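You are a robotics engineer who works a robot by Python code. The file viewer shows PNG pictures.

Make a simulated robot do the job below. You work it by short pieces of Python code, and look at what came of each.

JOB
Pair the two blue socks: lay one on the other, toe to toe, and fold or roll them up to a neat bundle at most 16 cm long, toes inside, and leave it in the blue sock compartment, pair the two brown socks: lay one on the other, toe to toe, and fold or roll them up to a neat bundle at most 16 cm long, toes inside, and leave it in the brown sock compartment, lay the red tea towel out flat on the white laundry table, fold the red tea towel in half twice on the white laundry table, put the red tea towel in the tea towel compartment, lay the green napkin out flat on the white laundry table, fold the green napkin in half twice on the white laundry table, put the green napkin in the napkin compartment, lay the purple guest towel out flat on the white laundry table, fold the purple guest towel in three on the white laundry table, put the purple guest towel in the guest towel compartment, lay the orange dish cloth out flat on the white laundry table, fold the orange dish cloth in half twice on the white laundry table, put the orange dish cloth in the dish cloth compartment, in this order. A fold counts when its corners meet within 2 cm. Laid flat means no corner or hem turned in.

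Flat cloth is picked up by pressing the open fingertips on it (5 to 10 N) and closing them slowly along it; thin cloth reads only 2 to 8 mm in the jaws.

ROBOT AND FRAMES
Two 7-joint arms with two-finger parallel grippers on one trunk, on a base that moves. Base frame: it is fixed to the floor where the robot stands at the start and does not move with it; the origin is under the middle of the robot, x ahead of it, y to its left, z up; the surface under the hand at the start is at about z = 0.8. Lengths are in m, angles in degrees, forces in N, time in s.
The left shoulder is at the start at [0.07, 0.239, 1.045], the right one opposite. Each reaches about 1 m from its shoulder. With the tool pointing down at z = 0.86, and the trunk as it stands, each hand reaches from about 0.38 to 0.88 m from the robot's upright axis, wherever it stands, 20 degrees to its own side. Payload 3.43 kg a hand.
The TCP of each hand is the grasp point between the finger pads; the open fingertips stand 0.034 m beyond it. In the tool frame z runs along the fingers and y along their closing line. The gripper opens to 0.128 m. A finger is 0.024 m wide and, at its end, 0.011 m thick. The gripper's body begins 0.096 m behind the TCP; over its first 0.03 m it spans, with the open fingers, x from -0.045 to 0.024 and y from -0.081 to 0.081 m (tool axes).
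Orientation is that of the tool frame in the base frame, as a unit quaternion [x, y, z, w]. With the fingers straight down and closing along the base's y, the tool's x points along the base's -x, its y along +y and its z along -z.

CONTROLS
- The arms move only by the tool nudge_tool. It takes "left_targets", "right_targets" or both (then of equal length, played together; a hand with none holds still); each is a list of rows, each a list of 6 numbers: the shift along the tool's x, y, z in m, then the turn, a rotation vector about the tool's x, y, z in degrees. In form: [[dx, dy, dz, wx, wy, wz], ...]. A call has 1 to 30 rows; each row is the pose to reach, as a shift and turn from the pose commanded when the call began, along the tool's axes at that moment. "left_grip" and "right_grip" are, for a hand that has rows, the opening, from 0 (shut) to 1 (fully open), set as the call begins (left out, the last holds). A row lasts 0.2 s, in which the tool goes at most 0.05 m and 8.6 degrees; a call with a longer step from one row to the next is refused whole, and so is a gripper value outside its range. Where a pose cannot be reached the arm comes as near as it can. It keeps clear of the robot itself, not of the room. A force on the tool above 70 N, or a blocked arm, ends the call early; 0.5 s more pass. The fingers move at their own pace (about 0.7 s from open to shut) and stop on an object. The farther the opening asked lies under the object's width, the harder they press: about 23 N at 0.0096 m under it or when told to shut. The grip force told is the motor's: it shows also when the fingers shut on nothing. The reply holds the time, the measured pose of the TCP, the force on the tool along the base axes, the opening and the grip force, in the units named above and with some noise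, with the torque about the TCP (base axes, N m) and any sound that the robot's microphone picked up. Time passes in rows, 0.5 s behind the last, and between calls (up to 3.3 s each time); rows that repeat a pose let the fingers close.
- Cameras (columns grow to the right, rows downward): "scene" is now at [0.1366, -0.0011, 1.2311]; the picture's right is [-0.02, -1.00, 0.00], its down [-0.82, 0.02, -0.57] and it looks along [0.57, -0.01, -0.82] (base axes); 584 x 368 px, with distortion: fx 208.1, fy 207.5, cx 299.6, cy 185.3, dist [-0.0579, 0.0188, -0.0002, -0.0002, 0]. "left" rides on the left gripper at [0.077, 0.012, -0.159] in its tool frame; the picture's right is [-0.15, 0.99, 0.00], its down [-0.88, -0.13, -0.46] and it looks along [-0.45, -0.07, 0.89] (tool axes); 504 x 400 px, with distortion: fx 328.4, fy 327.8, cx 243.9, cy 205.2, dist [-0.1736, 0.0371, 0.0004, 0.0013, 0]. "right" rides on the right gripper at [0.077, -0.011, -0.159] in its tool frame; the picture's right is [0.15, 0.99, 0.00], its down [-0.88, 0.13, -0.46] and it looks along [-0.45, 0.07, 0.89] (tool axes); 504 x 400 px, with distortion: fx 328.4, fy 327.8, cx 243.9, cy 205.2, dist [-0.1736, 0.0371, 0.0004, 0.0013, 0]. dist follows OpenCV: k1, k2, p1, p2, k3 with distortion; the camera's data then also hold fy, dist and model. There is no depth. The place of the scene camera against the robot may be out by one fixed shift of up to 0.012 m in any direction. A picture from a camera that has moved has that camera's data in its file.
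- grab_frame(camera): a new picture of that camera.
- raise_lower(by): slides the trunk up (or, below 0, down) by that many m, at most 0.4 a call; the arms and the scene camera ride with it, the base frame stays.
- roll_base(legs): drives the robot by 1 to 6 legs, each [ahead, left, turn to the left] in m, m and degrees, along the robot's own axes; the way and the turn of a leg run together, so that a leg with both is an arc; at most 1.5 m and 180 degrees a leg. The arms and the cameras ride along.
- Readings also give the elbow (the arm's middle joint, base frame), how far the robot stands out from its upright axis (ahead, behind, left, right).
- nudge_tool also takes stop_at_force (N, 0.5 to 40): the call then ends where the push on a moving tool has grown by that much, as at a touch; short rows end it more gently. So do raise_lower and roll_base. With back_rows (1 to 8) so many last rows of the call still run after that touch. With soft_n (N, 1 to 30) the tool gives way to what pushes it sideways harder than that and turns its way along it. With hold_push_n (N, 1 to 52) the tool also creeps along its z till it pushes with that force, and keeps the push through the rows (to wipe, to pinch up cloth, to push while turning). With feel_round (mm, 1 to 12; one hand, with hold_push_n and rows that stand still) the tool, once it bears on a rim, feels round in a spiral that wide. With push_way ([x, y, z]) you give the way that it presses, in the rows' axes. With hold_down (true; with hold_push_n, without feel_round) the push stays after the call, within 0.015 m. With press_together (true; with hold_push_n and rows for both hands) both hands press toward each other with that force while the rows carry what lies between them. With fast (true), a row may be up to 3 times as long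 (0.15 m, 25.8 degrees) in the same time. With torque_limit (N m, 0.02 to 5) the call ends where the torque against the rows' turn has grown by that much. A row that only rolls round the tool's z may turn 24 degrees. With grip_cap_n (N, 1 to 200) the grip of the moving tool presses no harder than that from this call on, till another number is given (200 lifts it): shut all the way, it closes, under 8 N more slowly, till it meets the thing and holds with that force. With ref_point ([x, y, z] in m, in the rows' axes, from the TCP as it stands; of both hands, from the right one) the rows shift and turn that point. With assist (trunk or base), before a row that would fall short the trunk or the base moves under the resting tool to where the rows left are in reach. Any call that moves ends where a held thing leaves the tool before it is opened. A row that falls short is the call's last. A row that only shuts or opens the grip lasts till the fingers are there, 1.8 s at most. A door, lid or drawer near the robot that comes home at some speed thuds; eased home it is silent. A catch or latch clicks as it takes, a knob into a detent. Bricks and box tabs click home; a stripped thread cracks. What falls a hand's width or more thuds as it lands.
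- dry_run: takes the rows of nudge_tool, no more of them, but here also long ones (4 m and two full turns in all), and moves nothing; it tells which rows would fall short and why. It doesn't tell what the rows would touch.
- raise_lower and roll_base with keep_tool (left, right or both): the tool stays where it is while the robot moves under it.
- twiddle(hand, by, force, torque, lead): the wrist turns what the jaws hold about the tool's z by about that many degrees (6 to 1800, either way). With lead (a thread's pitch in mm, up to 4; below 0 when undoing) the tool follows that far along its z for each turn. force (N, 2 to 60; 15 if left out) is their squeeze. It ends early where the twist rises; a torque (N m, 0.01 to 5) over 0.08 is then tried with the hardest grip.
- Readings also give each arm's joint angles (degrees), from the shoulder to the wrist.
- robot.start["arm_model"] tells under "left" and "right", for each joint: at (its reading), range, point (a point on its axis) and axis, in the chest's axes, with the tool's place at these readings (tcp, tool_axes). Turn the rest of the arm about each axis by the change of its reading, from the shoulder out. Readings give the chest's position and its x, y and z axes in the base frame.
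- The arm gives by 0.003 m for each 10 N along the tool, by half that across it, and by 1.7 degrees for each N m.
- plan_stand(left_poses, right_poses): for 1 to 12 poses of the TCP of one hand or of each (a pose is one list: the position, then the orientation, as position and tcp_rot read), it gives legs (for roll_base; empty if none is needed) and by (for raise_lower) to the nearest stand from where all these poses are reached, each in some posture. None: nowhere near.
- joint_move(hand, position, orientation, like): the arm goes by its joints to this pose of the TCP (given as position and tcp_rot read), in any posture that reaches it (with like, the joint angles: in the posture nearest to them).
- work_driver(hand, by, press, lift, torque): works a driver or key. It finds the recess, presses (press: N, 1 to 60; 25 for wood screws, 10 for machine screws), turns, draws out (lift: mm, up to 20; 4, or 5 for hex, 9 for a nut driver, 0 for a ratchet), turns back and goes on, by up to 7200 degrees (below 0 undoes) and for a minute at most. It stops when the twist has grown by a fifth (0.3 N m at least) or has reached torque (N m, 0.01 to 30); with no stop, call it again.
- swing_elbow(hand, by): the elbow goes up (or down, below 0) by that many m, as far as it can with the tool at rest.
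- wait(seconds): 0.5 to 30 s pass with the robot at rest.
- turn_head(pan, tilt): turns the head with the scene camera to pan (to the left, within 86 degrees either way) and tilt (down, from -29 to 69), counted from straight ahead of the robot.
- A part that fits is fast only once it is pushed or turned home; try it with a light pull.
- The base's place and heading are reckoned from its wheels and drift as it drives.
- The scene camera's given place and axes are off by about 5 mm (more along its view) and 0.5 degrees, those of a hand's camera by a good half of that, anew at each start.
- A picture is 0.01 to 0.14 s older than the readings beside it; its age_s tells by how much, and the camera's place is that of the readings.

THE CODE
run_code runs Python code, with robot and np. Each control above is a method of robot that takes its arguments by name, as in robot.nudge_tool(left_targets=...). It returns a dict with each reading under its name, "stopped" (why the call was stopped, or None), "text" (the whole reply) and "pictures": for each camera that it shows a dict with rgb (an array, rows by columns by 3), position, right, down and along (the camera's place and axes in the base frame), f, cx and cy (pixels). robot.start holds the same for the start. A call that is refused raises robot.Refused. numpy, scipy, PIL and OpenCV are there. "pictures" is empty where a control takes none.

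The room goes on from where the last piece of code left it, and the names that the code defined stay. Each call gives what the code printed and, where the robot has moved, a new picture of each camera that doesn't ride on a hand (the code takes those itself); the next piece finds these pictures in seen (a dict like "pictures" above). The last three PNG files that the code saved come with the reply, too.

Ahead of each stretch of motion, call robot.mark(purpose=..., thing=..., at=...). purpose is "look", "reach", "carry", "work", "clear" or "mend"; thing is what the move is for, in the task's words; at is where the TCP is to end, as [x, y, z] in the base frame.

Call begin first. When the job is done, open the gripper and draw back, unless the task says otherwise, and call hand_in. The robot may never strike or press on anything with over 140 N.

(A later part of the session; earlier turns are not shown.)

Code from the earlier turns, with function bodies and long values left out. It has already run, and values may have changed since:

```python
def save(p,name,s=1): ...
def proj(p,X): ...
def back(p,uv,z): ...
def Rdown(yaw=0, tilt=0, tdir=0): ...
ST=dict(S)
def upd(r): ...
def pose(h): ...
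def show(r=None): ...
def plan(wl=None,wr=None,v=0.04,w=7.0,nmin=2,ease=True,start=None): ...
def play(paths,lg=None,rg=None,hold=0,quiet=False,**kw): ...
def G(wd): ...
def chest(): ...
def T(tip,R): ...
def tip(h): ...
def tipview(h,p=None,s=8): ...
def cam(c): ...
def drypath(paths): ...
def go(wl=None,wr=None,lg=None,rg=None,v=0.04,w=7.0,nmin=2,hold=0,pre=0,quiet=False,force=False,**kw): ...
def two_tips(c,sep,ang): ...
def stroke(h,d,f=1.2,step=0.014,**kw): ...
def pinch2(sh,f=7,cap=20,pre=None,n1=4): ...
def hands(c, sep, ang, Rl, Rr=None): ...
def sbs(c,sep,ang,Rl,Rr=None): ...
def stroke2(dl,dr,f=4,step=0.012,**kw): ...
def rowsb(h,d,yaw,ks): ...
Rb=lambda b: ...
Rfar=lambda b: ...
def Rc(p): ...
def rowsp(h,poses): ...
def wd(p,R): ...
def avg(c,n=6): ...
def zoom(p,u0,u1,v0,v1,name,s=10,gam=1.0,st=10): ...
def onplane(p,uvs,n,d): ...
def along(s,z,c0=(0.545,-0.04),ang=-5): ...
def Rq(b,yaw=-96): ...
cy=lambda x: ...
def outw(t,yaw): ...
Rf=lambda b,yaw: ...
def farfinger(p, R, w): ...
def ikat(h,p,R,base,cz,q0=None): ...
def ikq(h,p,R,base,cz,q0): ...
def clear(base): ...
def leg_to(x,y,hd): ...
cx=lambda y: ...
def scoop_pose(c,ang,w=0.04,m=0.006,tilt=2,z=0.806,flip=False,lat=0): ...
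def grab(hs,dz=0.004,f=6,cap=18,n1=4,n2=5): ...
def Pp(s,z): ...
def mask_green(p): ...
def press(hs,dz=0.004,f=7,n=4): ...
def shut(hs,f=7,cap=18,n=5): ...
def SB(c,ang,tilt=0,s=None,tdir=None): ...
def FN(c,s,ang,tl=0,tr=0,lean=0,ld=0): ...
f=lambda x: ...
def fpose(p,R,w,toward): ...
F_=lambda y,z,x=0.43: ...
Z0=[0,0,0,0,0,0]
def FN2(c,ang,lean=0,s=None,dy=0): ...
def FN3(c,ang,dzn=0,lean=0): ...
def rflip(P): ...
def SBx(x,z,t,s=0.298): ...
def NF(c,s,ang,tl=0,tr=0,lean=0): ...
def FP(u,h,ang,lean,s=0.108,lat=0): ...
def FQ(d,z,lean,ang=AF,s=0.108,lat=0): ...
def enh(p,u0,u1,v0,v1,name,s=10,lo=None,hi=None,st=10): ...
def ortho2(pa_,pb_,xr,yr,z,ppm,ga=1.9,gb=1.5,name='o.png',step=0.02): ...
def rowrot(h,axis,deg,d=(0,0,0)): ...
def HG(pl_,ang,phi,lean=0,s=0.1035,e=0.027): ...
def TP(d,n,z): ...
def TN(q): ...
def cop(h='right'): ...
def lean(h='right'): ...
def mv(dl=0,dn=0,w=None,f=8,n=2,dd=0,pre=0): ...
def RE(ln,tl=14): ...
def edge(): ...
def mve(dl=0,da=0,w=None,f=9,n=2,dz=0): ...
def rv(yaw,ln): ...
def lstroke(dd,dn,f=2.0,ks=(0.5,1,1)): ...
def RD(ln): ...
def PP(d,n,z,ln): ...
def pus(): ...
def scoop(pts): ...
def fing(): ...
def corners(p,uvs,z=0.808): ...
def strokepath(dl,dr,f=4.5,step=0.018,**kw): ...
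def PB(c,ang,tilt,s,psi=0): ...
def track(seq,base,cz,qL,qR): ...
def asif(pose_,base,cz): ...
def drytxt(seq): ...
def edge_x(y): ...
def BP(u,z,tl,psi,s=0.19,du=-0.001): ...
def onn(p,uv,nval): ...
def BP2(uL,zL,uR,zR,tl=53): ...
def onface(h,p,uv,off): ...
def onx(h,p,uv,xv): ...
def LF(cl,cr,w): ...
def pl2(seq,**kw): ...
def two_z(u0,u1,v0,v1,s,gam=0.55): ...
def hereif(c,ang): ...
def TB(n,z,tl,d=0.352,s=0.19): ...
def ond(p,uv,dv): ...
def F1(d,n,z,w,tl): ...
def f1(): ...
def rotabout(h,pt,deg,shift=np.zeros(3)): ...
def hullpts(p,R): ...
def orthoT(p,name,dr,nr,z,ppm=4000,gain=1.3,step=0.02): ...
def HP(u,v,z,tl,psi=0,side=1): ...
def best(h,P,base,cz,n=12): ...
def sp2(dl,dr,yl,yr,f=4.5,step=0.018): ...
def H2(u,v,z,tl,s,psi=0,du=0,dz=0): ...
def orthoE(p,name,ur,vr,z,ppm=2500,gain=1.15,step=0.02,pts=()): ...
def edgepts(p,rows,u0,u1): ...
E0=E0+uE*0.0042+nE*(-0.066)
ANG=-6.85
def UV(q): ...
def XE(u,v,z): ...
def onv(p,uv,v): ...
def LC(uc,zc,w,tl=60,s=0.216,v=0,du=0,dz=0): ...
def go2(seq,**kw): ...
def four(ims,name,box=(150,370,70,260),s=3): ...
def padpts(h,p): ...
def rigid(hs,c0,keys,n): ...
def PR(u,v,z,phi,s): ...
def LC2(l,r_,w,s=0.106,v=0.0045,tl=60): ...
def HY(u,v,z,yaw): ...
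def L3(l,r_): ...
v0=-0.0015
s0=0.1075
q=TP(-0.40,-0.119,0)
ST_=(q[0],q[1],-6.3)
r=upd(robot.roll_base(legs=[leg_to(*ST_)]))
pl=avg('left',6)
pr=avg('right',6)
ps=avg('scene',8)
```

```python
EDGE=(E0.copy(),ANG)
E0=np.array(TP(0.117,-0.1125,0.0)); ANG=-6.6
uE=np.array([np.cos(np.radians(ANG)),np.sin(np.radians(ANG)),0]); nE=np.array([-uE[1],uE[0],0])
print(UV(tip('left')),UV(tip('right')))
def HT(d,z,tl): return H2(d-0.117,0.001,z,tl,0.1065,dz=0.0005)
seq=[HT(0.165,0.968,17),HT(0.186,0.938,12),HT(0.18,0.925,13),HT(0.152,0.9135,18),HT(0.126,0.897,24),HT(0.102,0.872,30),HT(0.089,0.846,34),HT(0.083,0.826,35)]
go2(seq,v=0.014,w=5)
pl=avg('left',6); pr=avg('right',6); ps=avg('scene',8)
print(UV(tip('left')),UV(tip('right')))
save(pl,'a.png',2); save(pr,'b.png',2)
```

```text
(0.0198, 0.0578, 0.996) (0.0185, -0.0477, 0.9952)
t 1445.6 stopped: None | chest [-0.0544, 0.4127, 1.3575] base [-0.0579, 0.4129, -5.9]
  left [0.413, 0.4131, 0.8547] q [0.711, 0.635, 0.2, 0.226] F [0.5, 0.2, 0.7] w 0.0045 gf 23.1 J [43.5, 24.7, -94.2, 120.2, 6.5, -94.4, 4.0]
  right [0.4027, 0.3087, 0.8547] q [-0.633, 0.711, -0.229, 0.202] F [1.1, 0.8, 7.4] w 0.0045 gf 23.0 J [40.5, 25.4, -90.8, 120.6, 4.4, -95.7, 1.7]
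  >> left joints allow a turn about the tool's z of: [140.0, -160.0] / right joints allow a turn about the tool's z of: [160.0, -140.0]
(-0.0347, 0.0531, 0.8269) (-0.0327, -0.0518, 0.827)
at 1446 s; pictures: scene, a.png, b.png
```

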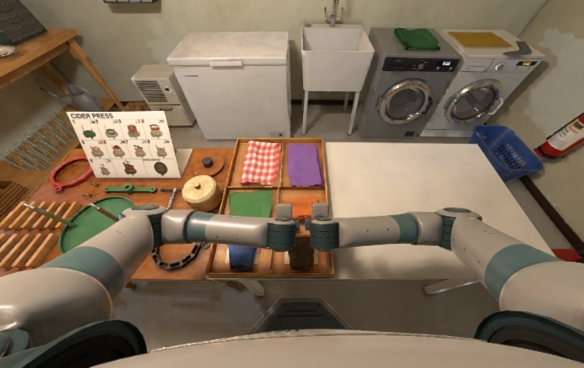

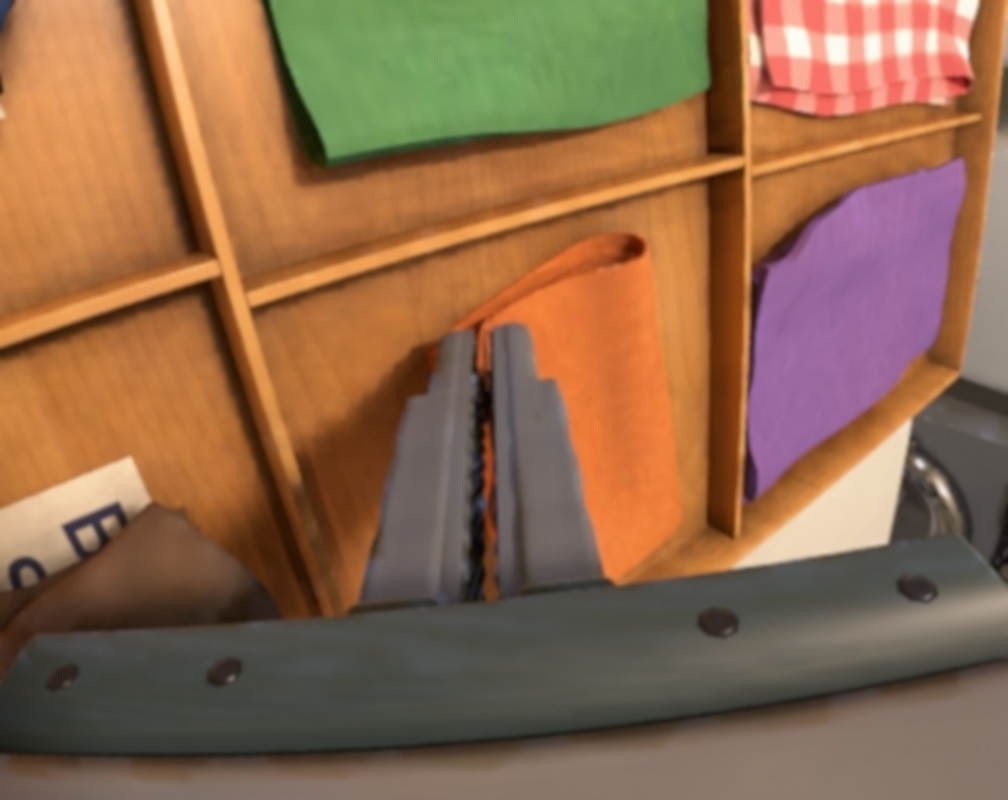

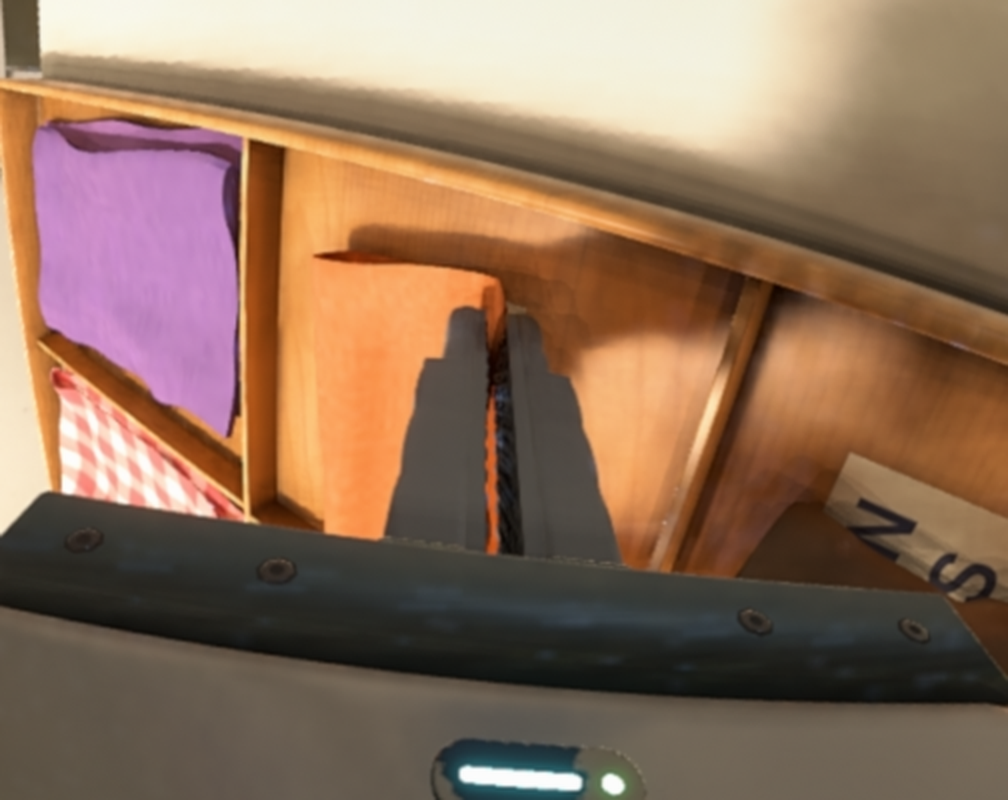

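```python
F=np.array(ST['right_contact_force']); Tq=np.array(ST['right_torque']); print(F,Tq, np.cross(F,Tq)/(F@F), tip('right')-pose('right')[0])
for z in (0.81,0.815,0.82): print(z,TN(back(pl,[(323,121)],z)[0]),TN(back(pr,[(157,128)],z)[0]),TN(back(pl,[(341,260)],z)[0]))
print([TN(back(pl,[(214,177)],z)[0]) for z in (0.808,0.814)])
four([pl,pr],'a.png',box=(140,350,100,220),s=4)
```

```text
[1.1 0.8 7.4] [-0.06 -0.19  0.01] [ 0.025  -0.008  -0.0028] [ 0.0196 -0.0024 -0.0277]
0.81 (np.float64(0.1791), np.float64(-0.0431), np.float64(0.81)) (np.float64(0.1882), np.float64(-0.1657), np.float64(0.81)) (np.float64(0.1978), np.float64(-0.1919), np.float64(0.81))
0.815 (np.float64(0.1737), np.float64(-0.0413), np.float64(0.815)) (np.float64(0.1825), np.float64(-0.1678), np.float64(0.815)) (np.float64(0.1918), np.float64(-0.186), np.float64(0.815))
0.82 (np.float64(0.1683), np.float64(-0.0395), np.float64(0.82)) (np.float64(0.1768), np.float64(-0.1698), np.float64(0.82)) (np.float64(0.1859), np.float64(-0.1801), np.float64(0.82))
[(np.float64(0.075), np.float64(-0.0554), np.float64(0.808)), (np.float64(0.0719), np.float64(-0.0529), np.float64(0.814))]
at 1446 s; pictures: a.png
```

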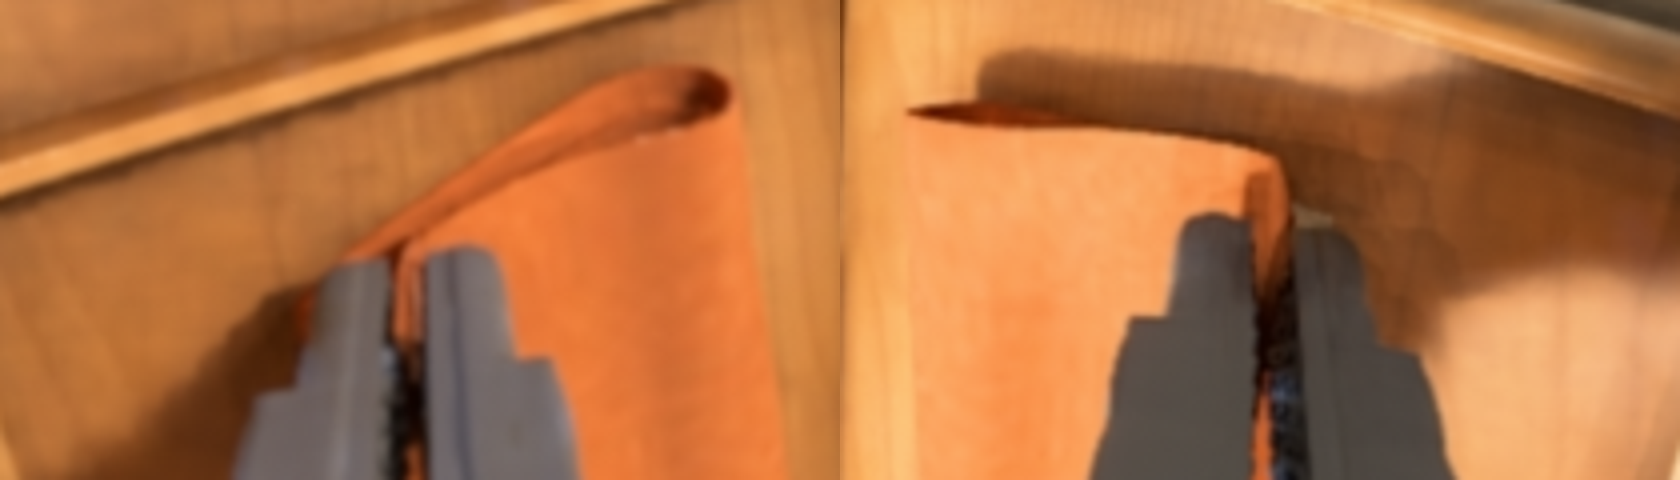

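```python
def HT2(dl,dr,z,tl): return HT(dl,z,tl)[0],HT(dr,z,tl)[1]
go2([HT2(0.076,0.08,0.831,36),HT2(0.066,0.073,0.829,37)],v=0.005)
pl=avg('left',6); pr=avg('right',6)
four([pl,pr],'a.png',box=(140,370,100,220),s=4); print(TN(tip('left')),TN(tip('right')))
```

```text
t 1446.9 stopped: None | chest [-0.0542, 0.4125, 1.3573] base [-0.058, 0.4129, -5.9]
  left [0.3967, 0.4169, 0.8553] q [0.709, 0.631, 0.21, 0.234] F [0.8, -0.4, 0.5] w 0.0045 gf 23.1 J [42.3, 24.7, -95.6, 122.2, 3.0, -96.8, 4.9]
  right [0.3892, 0.31, 0.8575] q [-0.632, 0.709, -0.231, 0.21] F [0.3, 1.3, 1.1] w 0.0044 gf 23.0 J [39.5, 25.6, -91.7, 122.3, 2.3, -96.7, 2.4]
  >> left joints allow a turn about the tool's z of: [140.0, -160.0] / right joints allow a turn about the tool's z of: [160.0, -150.0]
(np.float64(0.0671), np.float64(-0.0568), np.float64(0.828)) (np.float64(0.0705), np.float64(-0.1637), np.float64(0.8301))
at 1447 s; pictures: scene, a.png
```

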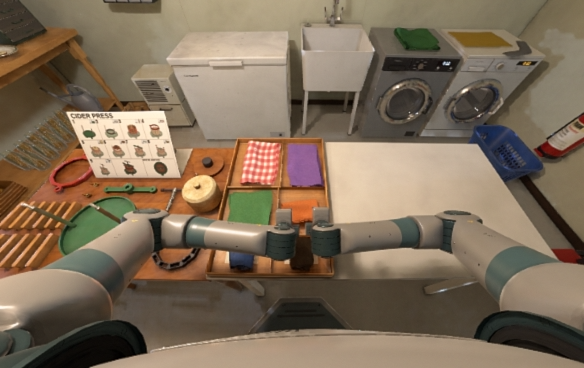

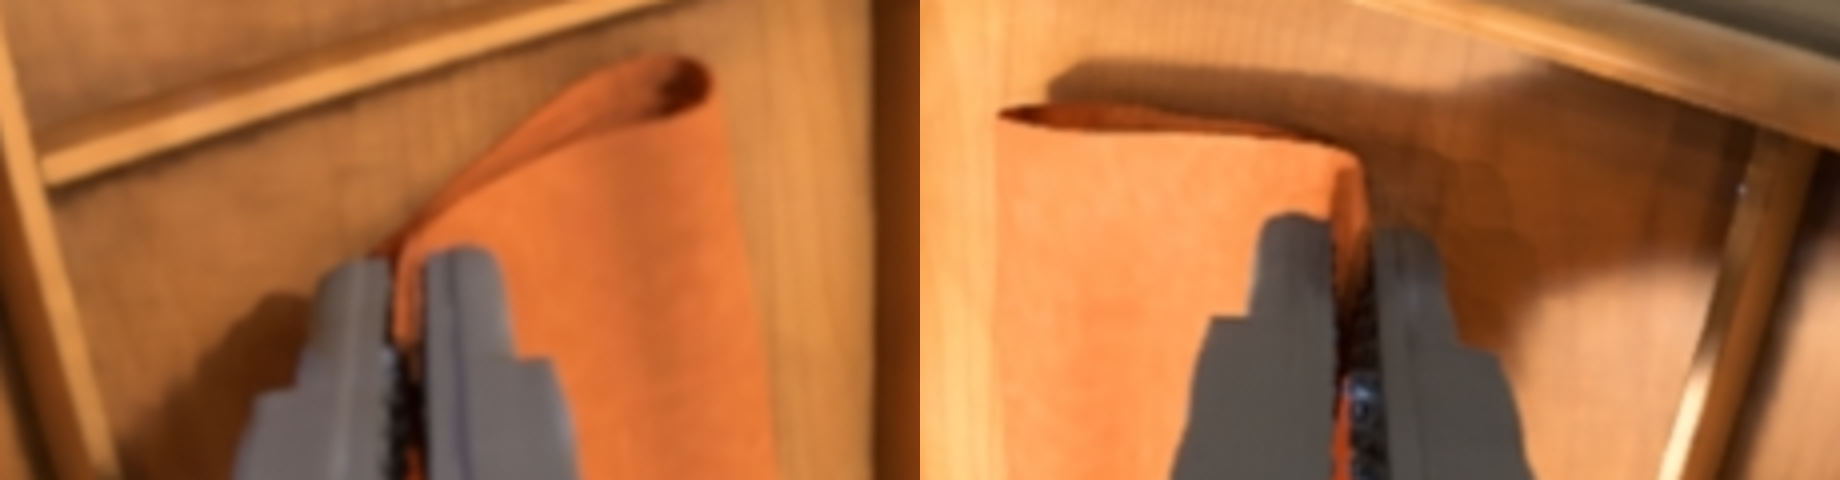

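```python
for z in (0.812,0.816,0.82): print(z,TN(back(pl,[(318.2,120)],z)[0]),TN(back(pr,[(159,128.3)],z)[0]),TN(back(pl,[(335,220)],z)[0]))
ps=avg('scene',10); zoom(ps,270,335,180,225,'a.png',s=14,st=5)
print(UV(pl['position']),[np.round(proj(ps,np.array([TP(d,-0.11,0.815)]))[0],1) for d in (0.16,0.17,0.18)],proj(ps,np.array([TP(0.218,-0.11,0.83)])))
print('divider foot',TN(back(pl,[(145,175),(162,218)],0.806)[0]),TN(back(pr,[(345,135)],0.806)[0]))
```

```text
0.812 (np.float64(0.1614), np.float64(-0.0424), np.float64(0.812)) (np.float64(0.1727), np.float64(-0.1655), np.float64(0.812)) (np.float64(0.1773), np.float64(-0.1436), np.float64(0.812))
0.816 (np.float64(0.157), np.float64(-0.041), np.float64(0.816)) (np.float64(0.1681), np.float64(-0.1672), np.float64(0.816)) (np.float64(0.1725), np.float64(-0.1399), np.float64(0.816))
0.82 (np.float64(0.1526), np.float64(-0.0396), np.float64(0.82)) (np.float64(0.1635), np.float64(-0.1689), np.float64(0.82)) (np.float64(0.1677), np.float64(-0.1362), np.float64(0.82))
(-0.1562, 0.1326, 0.9918) [array([299.9, 200.8]), array([299.9, 198.7]), array([299.8, 196.6])] [[299.6601 186.9408]]
divider foot (np.float64(0.0157), np.float64(-0.0389), np.float64(0.806)) (np.float64(0.021), np.float64(-0.2004), np.float64(0.806))
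at 1447 s; pictures: a.png
```

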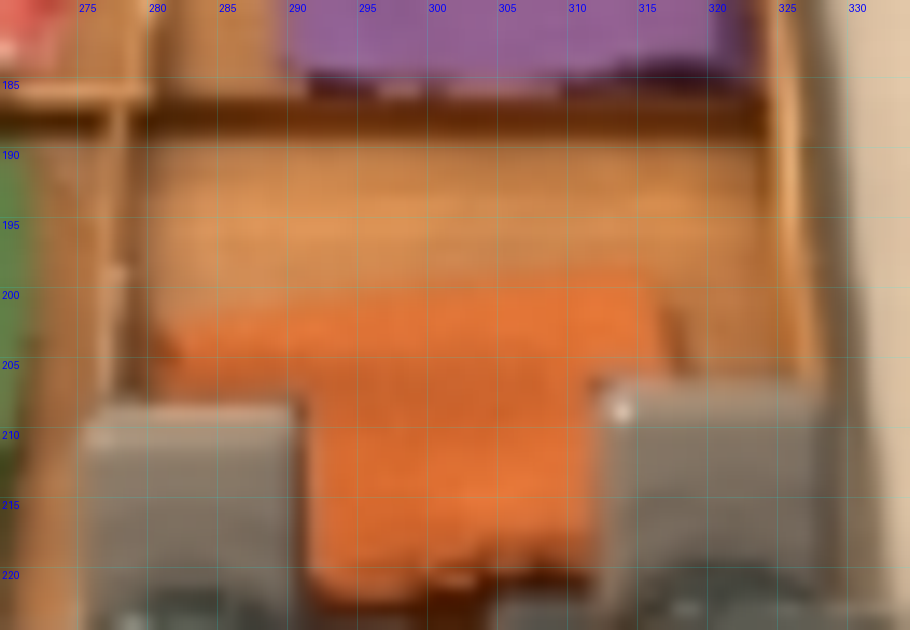

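```python
robot.mark(purpose='mend',thing='orange dish cloth',at=list(HT(0.103,0.83,35)[0][0]))
go2([HT(0.082,0.858,33),HT(0.115,0.90,24),HT(0.15,0.93,15),HT(0.178,0.938,9),HT(0.192,0.932,8)],v=0.016,w=5,hold=2,quiet=True)
pl=avg('left',4); pr=avg('right',4)
for z in (0.815,0.82,0.825): print(z)
four([pl,pr],'a.png',box=(140,370,100,220),s=4); print(TN(tip('left')),TN(tip('right')),ST['left_contact_force'],ST['right_contact_force'])
orthoT(pl,'b.png',(0.12,0.25),(-0.2,0.0),0.82,ppm=4500,gain=1.2,step=0.01)
```

```text
0.815
0.82
0.825
(np.float64(0.1924), np.float64(-0.0583), np.float64(0.9335)) (np.float64(0.1928), np.float64(-0.1668), np.float64(0.9295)) [-0.1, 0.0, 1.0] [0.3, -0.4, 0.6]
at 1451 s; pictures: scene, a.png, b.png
```

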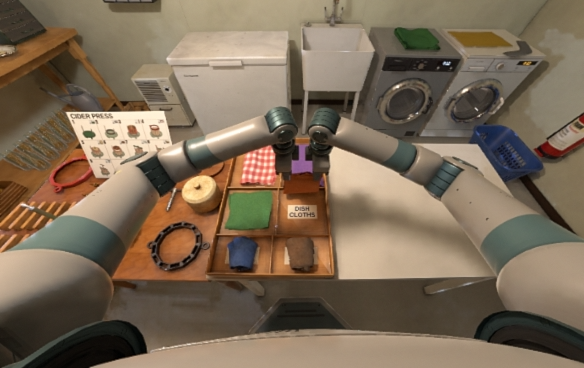

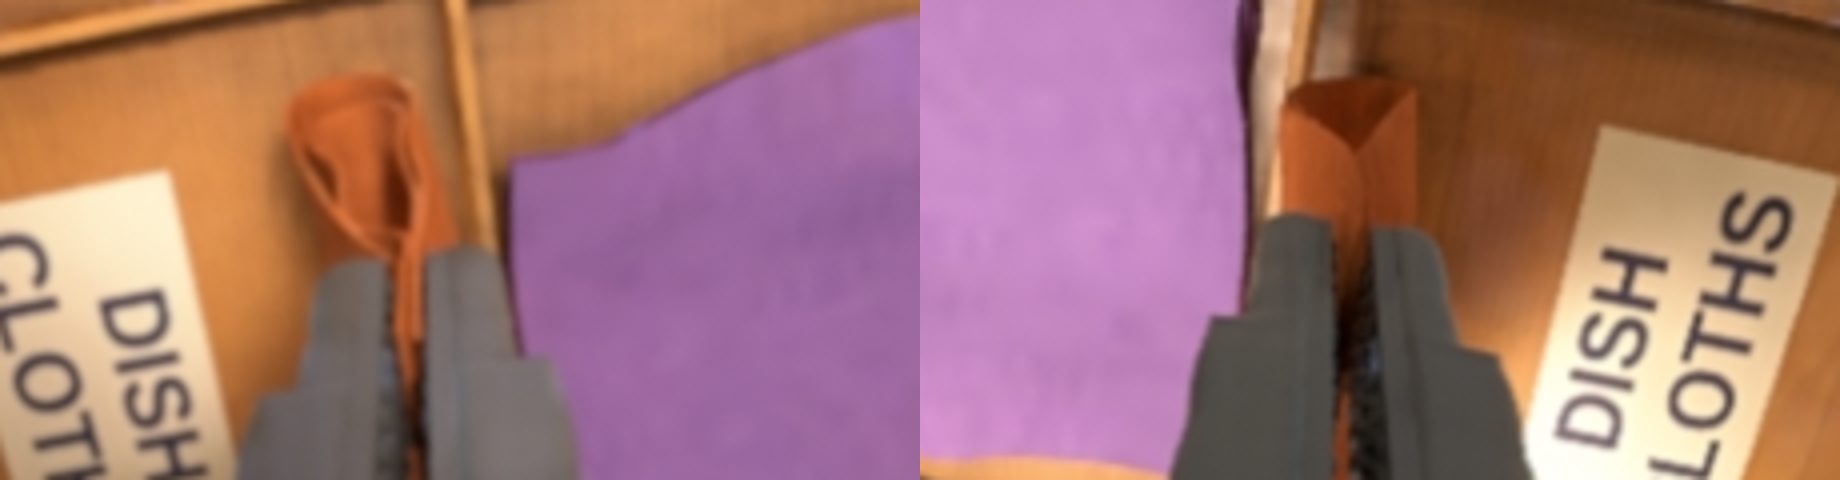

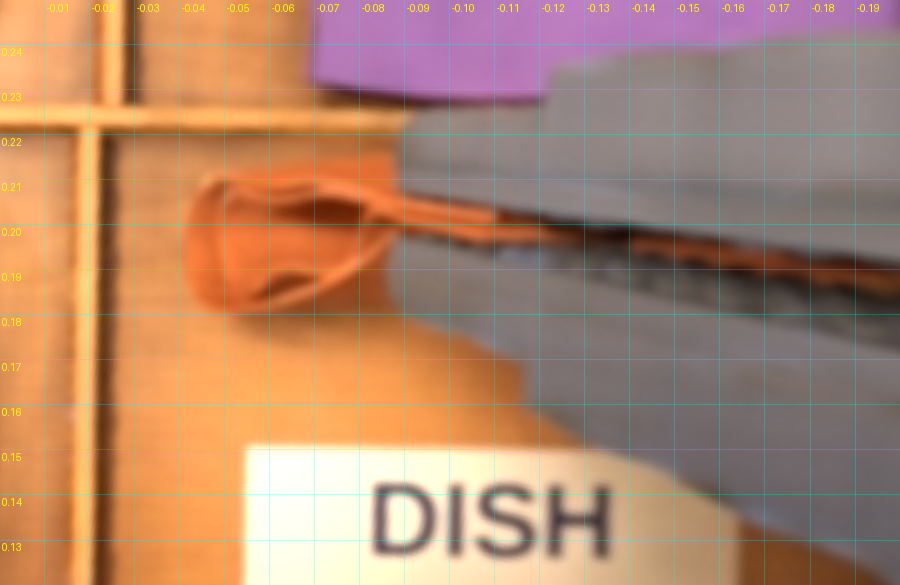

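```python
robot.mark(purpose='carry',thing='orange dish cloth',at=list(HT(0.103,0.83,35)[0][0]))
seq=[HT2(0.188,0.186,0.92,8),HT2(0.168,0.166,0.909,13),HT2(0.144,0.143,0.892,21),HT2(0.122,0.122,0.869,29),HT2(0.108,0.109,0.847,34),HT2(0.101,0.103,0.831,36)]
go2(seq,v=0.013,w=5)
pl=avg('left',6); pr=avg('right',6); ps=avg('scene',8)
four([pl,pr],'a.png',box=(140,370,100,220),s=4); print(TN(tip('left')),TN(tip('right'))); zoom(ps,270,335,180,225,'b.png',s=14,st=5)
```

```text
t 1454.5 stopped: None | chest [-0.0534, 0.4135, 1.3587] base [-0.0579, 0.4129, -5.9]
  left [0.4322, 0.4111, 0.8594] q [0.709, 0.635, 0.205, 0.229] F [0.0, 0.3, 0.2] w 0.0045 gf 23.5 J [43.9, 24.3, -92.3, 118.5, 6.9, -93.7, 2.3]
  right [0.4207, 0.3068, 0.8587] q [-0.632, 0.71, -0.234, 0.204] F [-0.3, 0.7, 0.2] w 0.0046 gf 23.5 J [40.6, 25.1, -88.8, 119.1, 4.9, -94.8, -0.3]
  >> left joints allow a turn about the tool's z of: [140.0, -160.0] / right joints allow a turn about the tool's z of: [150.0, -140.0]
(np.float64(0.1026), np.float64(-0.0588), np.float64(0.8318)) (np.float64(0.1021), np.float64(-0.1641), np.float64(0.8313))
at 1455 s; pictures: scene, a.png, b.png
```

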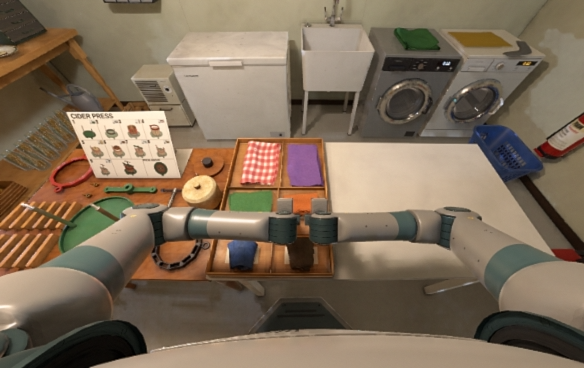

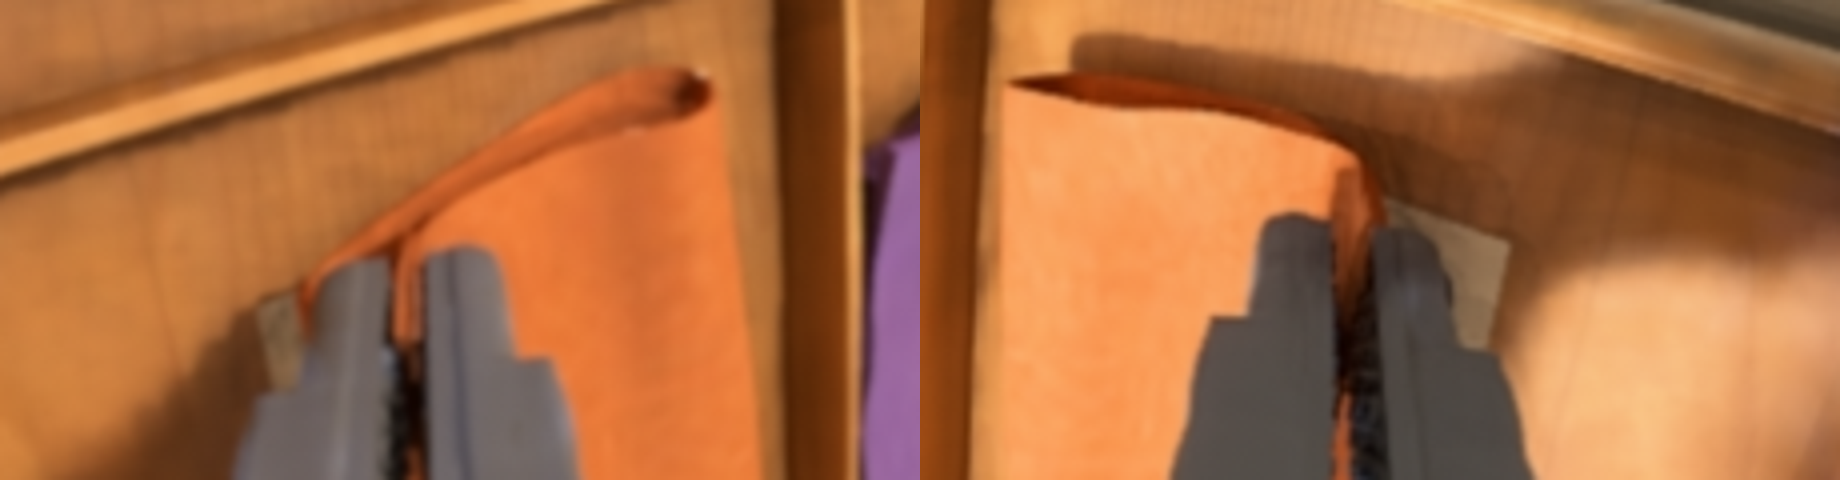

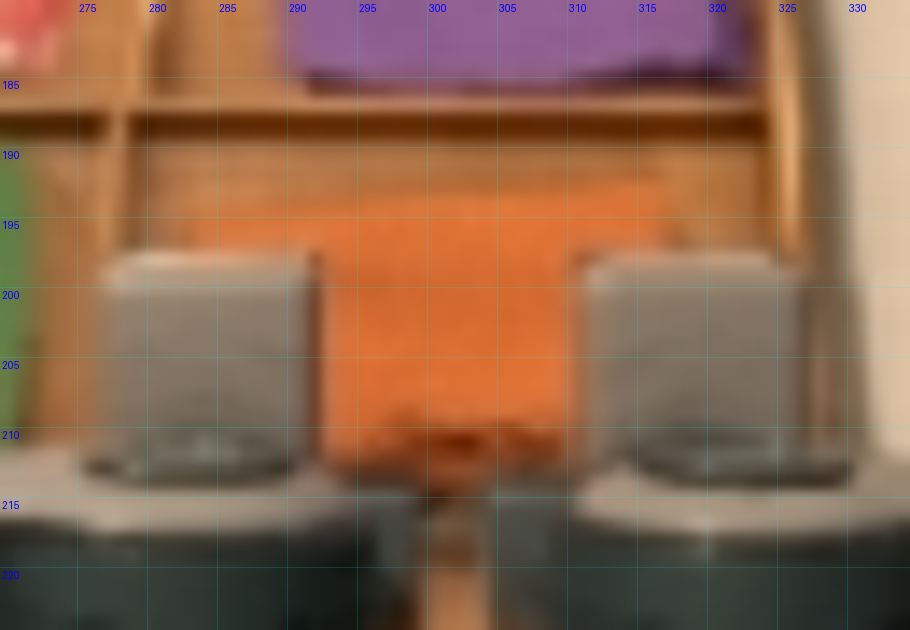

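```python
go2([HT2(0.094,0.097,0.829,37)],v=0.006,quiet=True)
robot.mark(purpose='clear',thing='orange dish cloth',at=list(HT(0.06,0.90,10)[0][0]))
sq=[HT2(0.090,0.093,0.828,35),HT2(0.068,0.071,0.829,25)]
pa=plan([s[0] for s in sq],[s[1] for s in sq],v=0.005,w=3); assert drypath(pa)
play(pa,lg=G(0.04),rg=G(0.04))
pl=avg('left',6); pr=avg('right',6)
four([pl,pr],'a.png',box=(120,390,90,230),s=3); print(TN(tip('left')),TN(tip('right')))
```

```text
t 1457.4 stopped: None | chest [-0.0532, 0.4135, 1.3586] base [-0.0579, 0.4129, -5.9]
  left [0.4032, 0.4154, 0.8606] q [0.729, 0.649, 0.144, 0.163] F [0.8, -0.2, -0.1] w 0.0397 gf 0.0 J [44.1, 24.9, -88.6, 120.5, 19.4, -95.3, 0.0]
  right [0.3947, 0.3081, 0.8585] q [-0.652, 0.727, -0.162, 0.146] F [0.0, 0.4, 0.9] w 0.0394 gf 0.1 J [40.9, 25.4, -84.9, 120.5, 17.7, -96.3, -2.5]
  >> left joints allow a turn about the tool's z of: [140.0, -160.0] / right joints allow a turn about the tool's z of: [160.0, -140.0]
(np.float64(0.0678), np.float64(-0.0576), np.float64(0.8298)) (np.float64(0.0705), np.float64(-0.1651), np.float64(0.8277))
at 1457 s; pictures: scene, a.png
```

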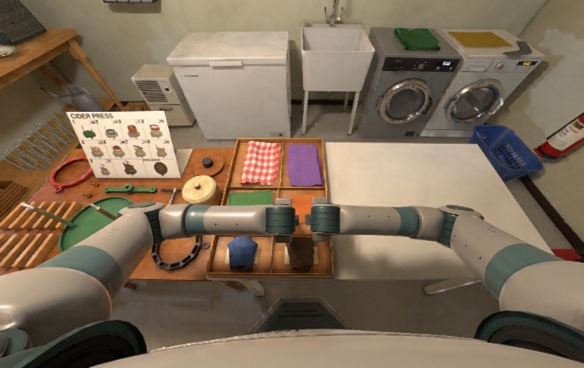

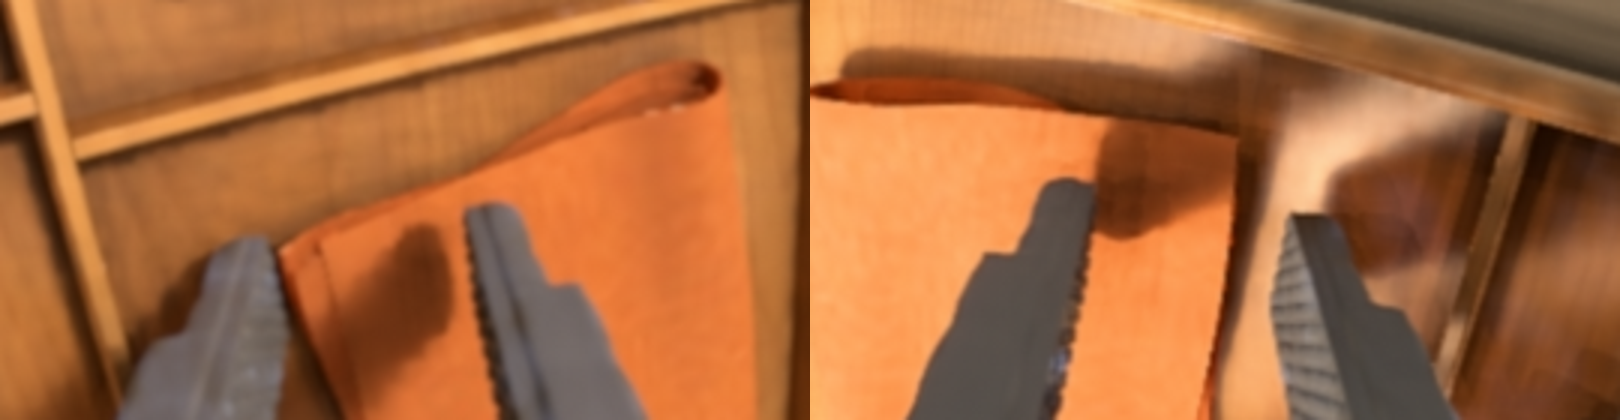

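```python
go2([HT2(0.061,0.065,0.838,21),H2(-0.055,0.001,0.87,10,0.115),H2(-0.03,0.001,0.90,0,0.15)],lg=G(0.06),rg=G(0.06),v=0.02,w=6)
pl=avg('left',8); pr=avg('right',8); ps=avg('scene',10)
orthoT(pl,'a.png',(0.01,0.225),(-0.215,-0.01),0.814,ppm=4800,gain=1.15,step=0.01); orthoT(pr,'b.png',(0.01,0.225),(-0.215,-0.01),0.814,ppm=4800,gain=1.15,step=0.01)
print(TN(pl['position']),TN(pr['position'])); plA,prA=pl,pr
```

```text
t 1459.6 stopped: None | chest [-0.051, 0.4127, 1.3585] base [-0.058, 0.4129, -5.9]
  left [0.4408, 0.4325, 0.9335] q [0.746, 0.666, 0.0, 0.0] F [-0.2, 0.1, 0.7] w 0.0596 gf 0.1 J [53.4, 25.1, -73.7, 111.9, 58.7, -100.6, -11.8]
  right [0.4225, 0.2839, 0.9337] q [-0.664, 0.747, -0.001, -0.001] F [-0.1, 0.2, 0.3] w 0.0603 gf 0.2 J [52.9, 26.2, -73.1, 112.9, 58.6, -101.0, -10.6]
  >> left joints allow a turn about the tool's z of: [170.0, -190.0] / right joints allow a turn about the tool's z of: [190.0, -170.0]
(np.float64(0.1019), np.float64(0.0408), np.float64(1.0928)) (np.float64(0.0965), np.float64(-0.2634), np.float64(1.0951))
at 1460 s; pictures: scene, a.png, b.png
```

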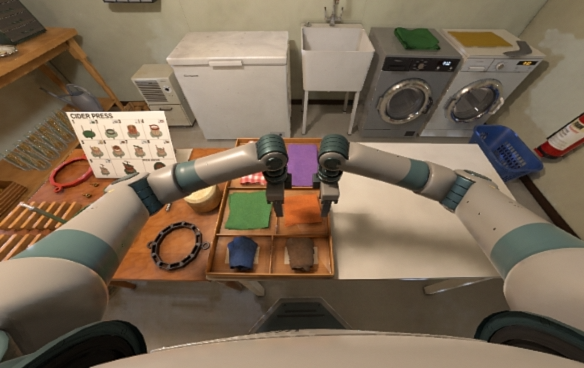

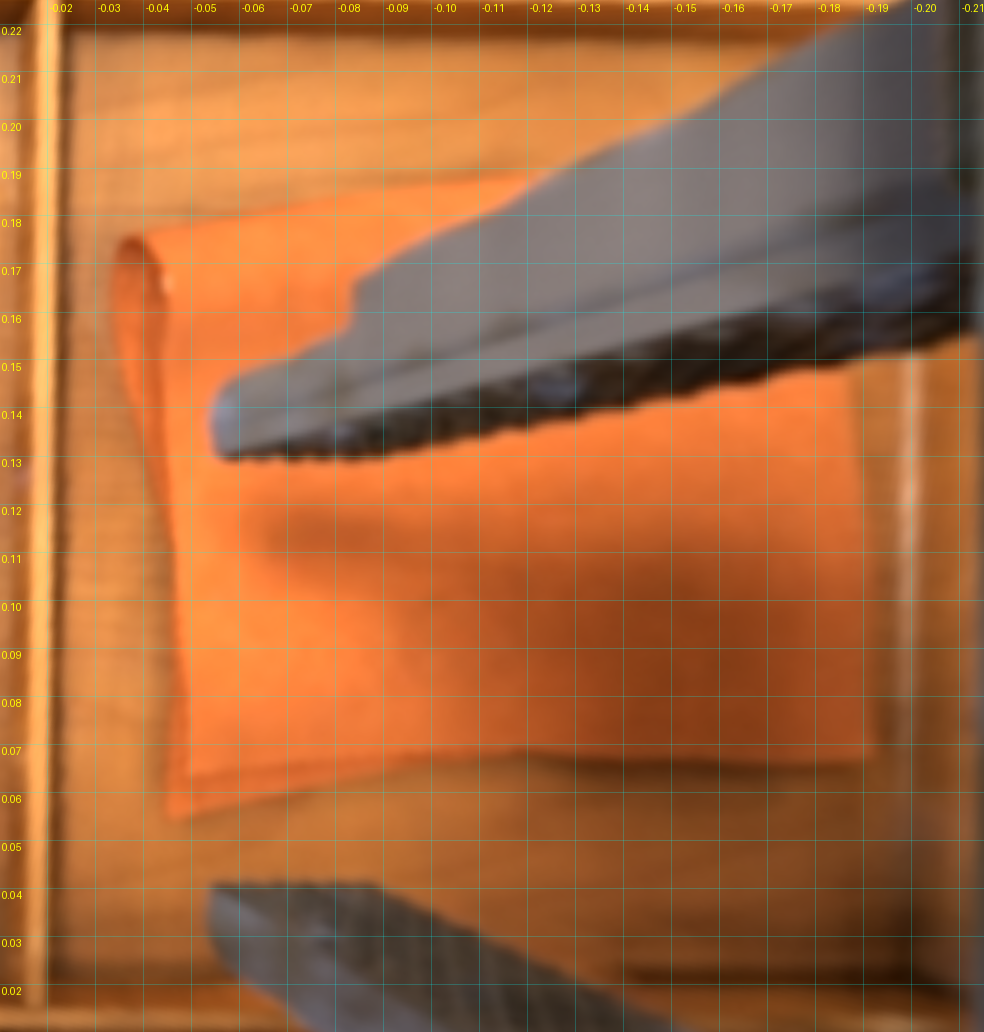

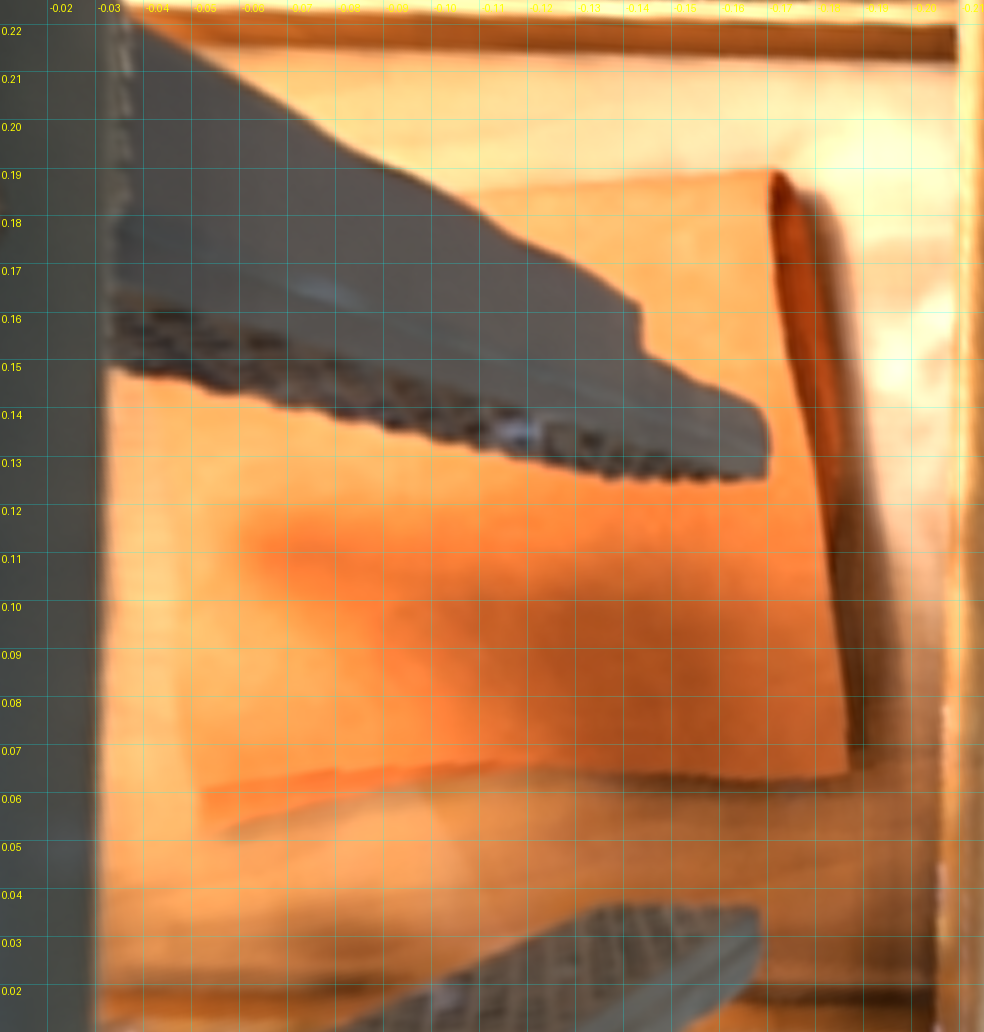

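```python
zoom(pl,165,345,140,215,'a.png',s=7,gam=0.8); zoom(pr,150,330,125,200,'b.png',s=7,gam=0.7); zoom(ps,270,335,185,235,'c.png',s=14,st=5)
```

```text
at 1460 s; pictures: a.png, b.png, c.png
```

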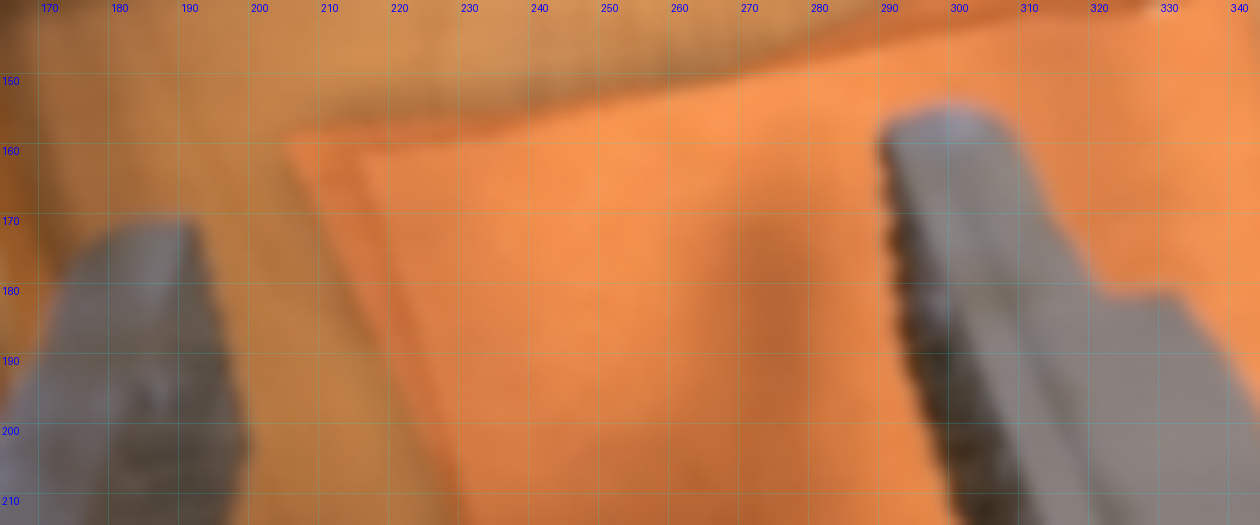

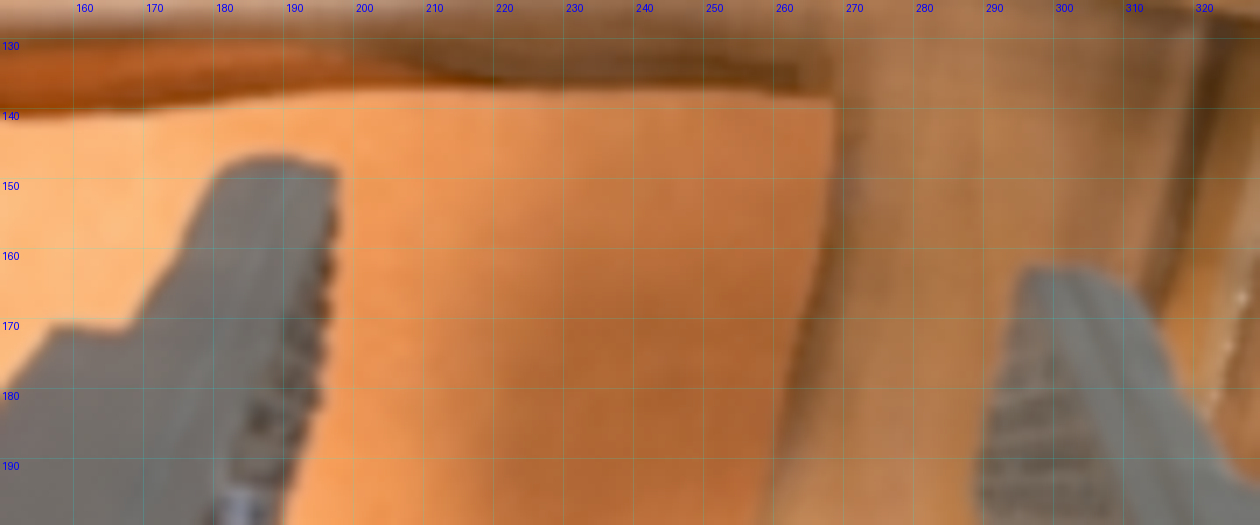

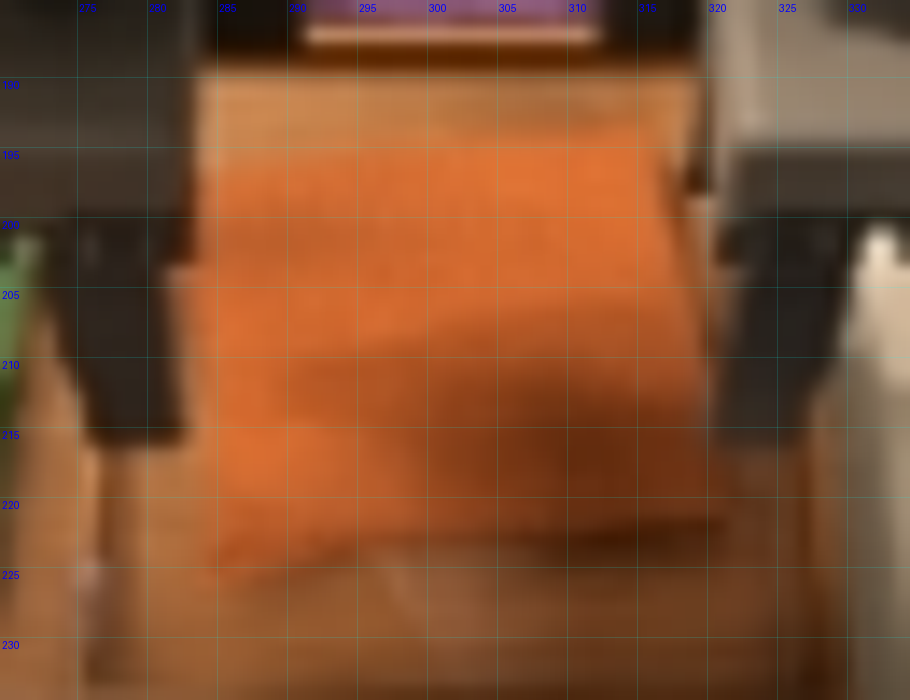

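```python
robot.mark(purpose='look',thing='orange dish cloth',at=list(HP(-0.005,0.165,0.875,0,0,1)[0]))
go(wl=[HP(-0.005,0.165,0.875,0,0,1)],wr=[HP(-0.005,-0.135,0.875,0,0,-1)],lg=1,rg=1,v=0.025,hold=2)
pl=avg('left',10); pr=avg('right',10); ps=avg('scene',12)
zoom(pl,150,350,190,300,'a.png',s=7,gam=0.8); zoom(pr,150,350,160,270,'b.png',s=7,gam=0.8); zoom(ps,270,335,185,235,'c.png',s=14,st=5)
```

```text
t 1461.4 stopped: None | chest [-0.0511, 0.4129, 1.3585] base [-0.0579, 0.4129, -5.9]
  left [0.4745, 0.5189, 0.9088] q [0.746, 0.666, -0.001, -0.001] F [-0.4, -0.3, 0.1] w 0.1282 gf 0.0 J [51.8, 35.6, -72.3, 110.0, 59.3, -94.2, -22.4]
  right [0.4399, 0.2201, 0.9103] q [-0.664, 0.747, 0.001, -0.001] F [-0.1, -0.1, -0.2] w 0.1278 gf 0.1 J [51.6, 33.0, -72.4, 109.7, 58.4, -95.5, -19.1]
  >> left joints allow a turn about the tool's z of: [160.0, -210.0] / right joints allow a turn about the tool's z of: [210.0, -160.0]
at 1461 s; pictures: scene, a.png, b.png, c.png
```

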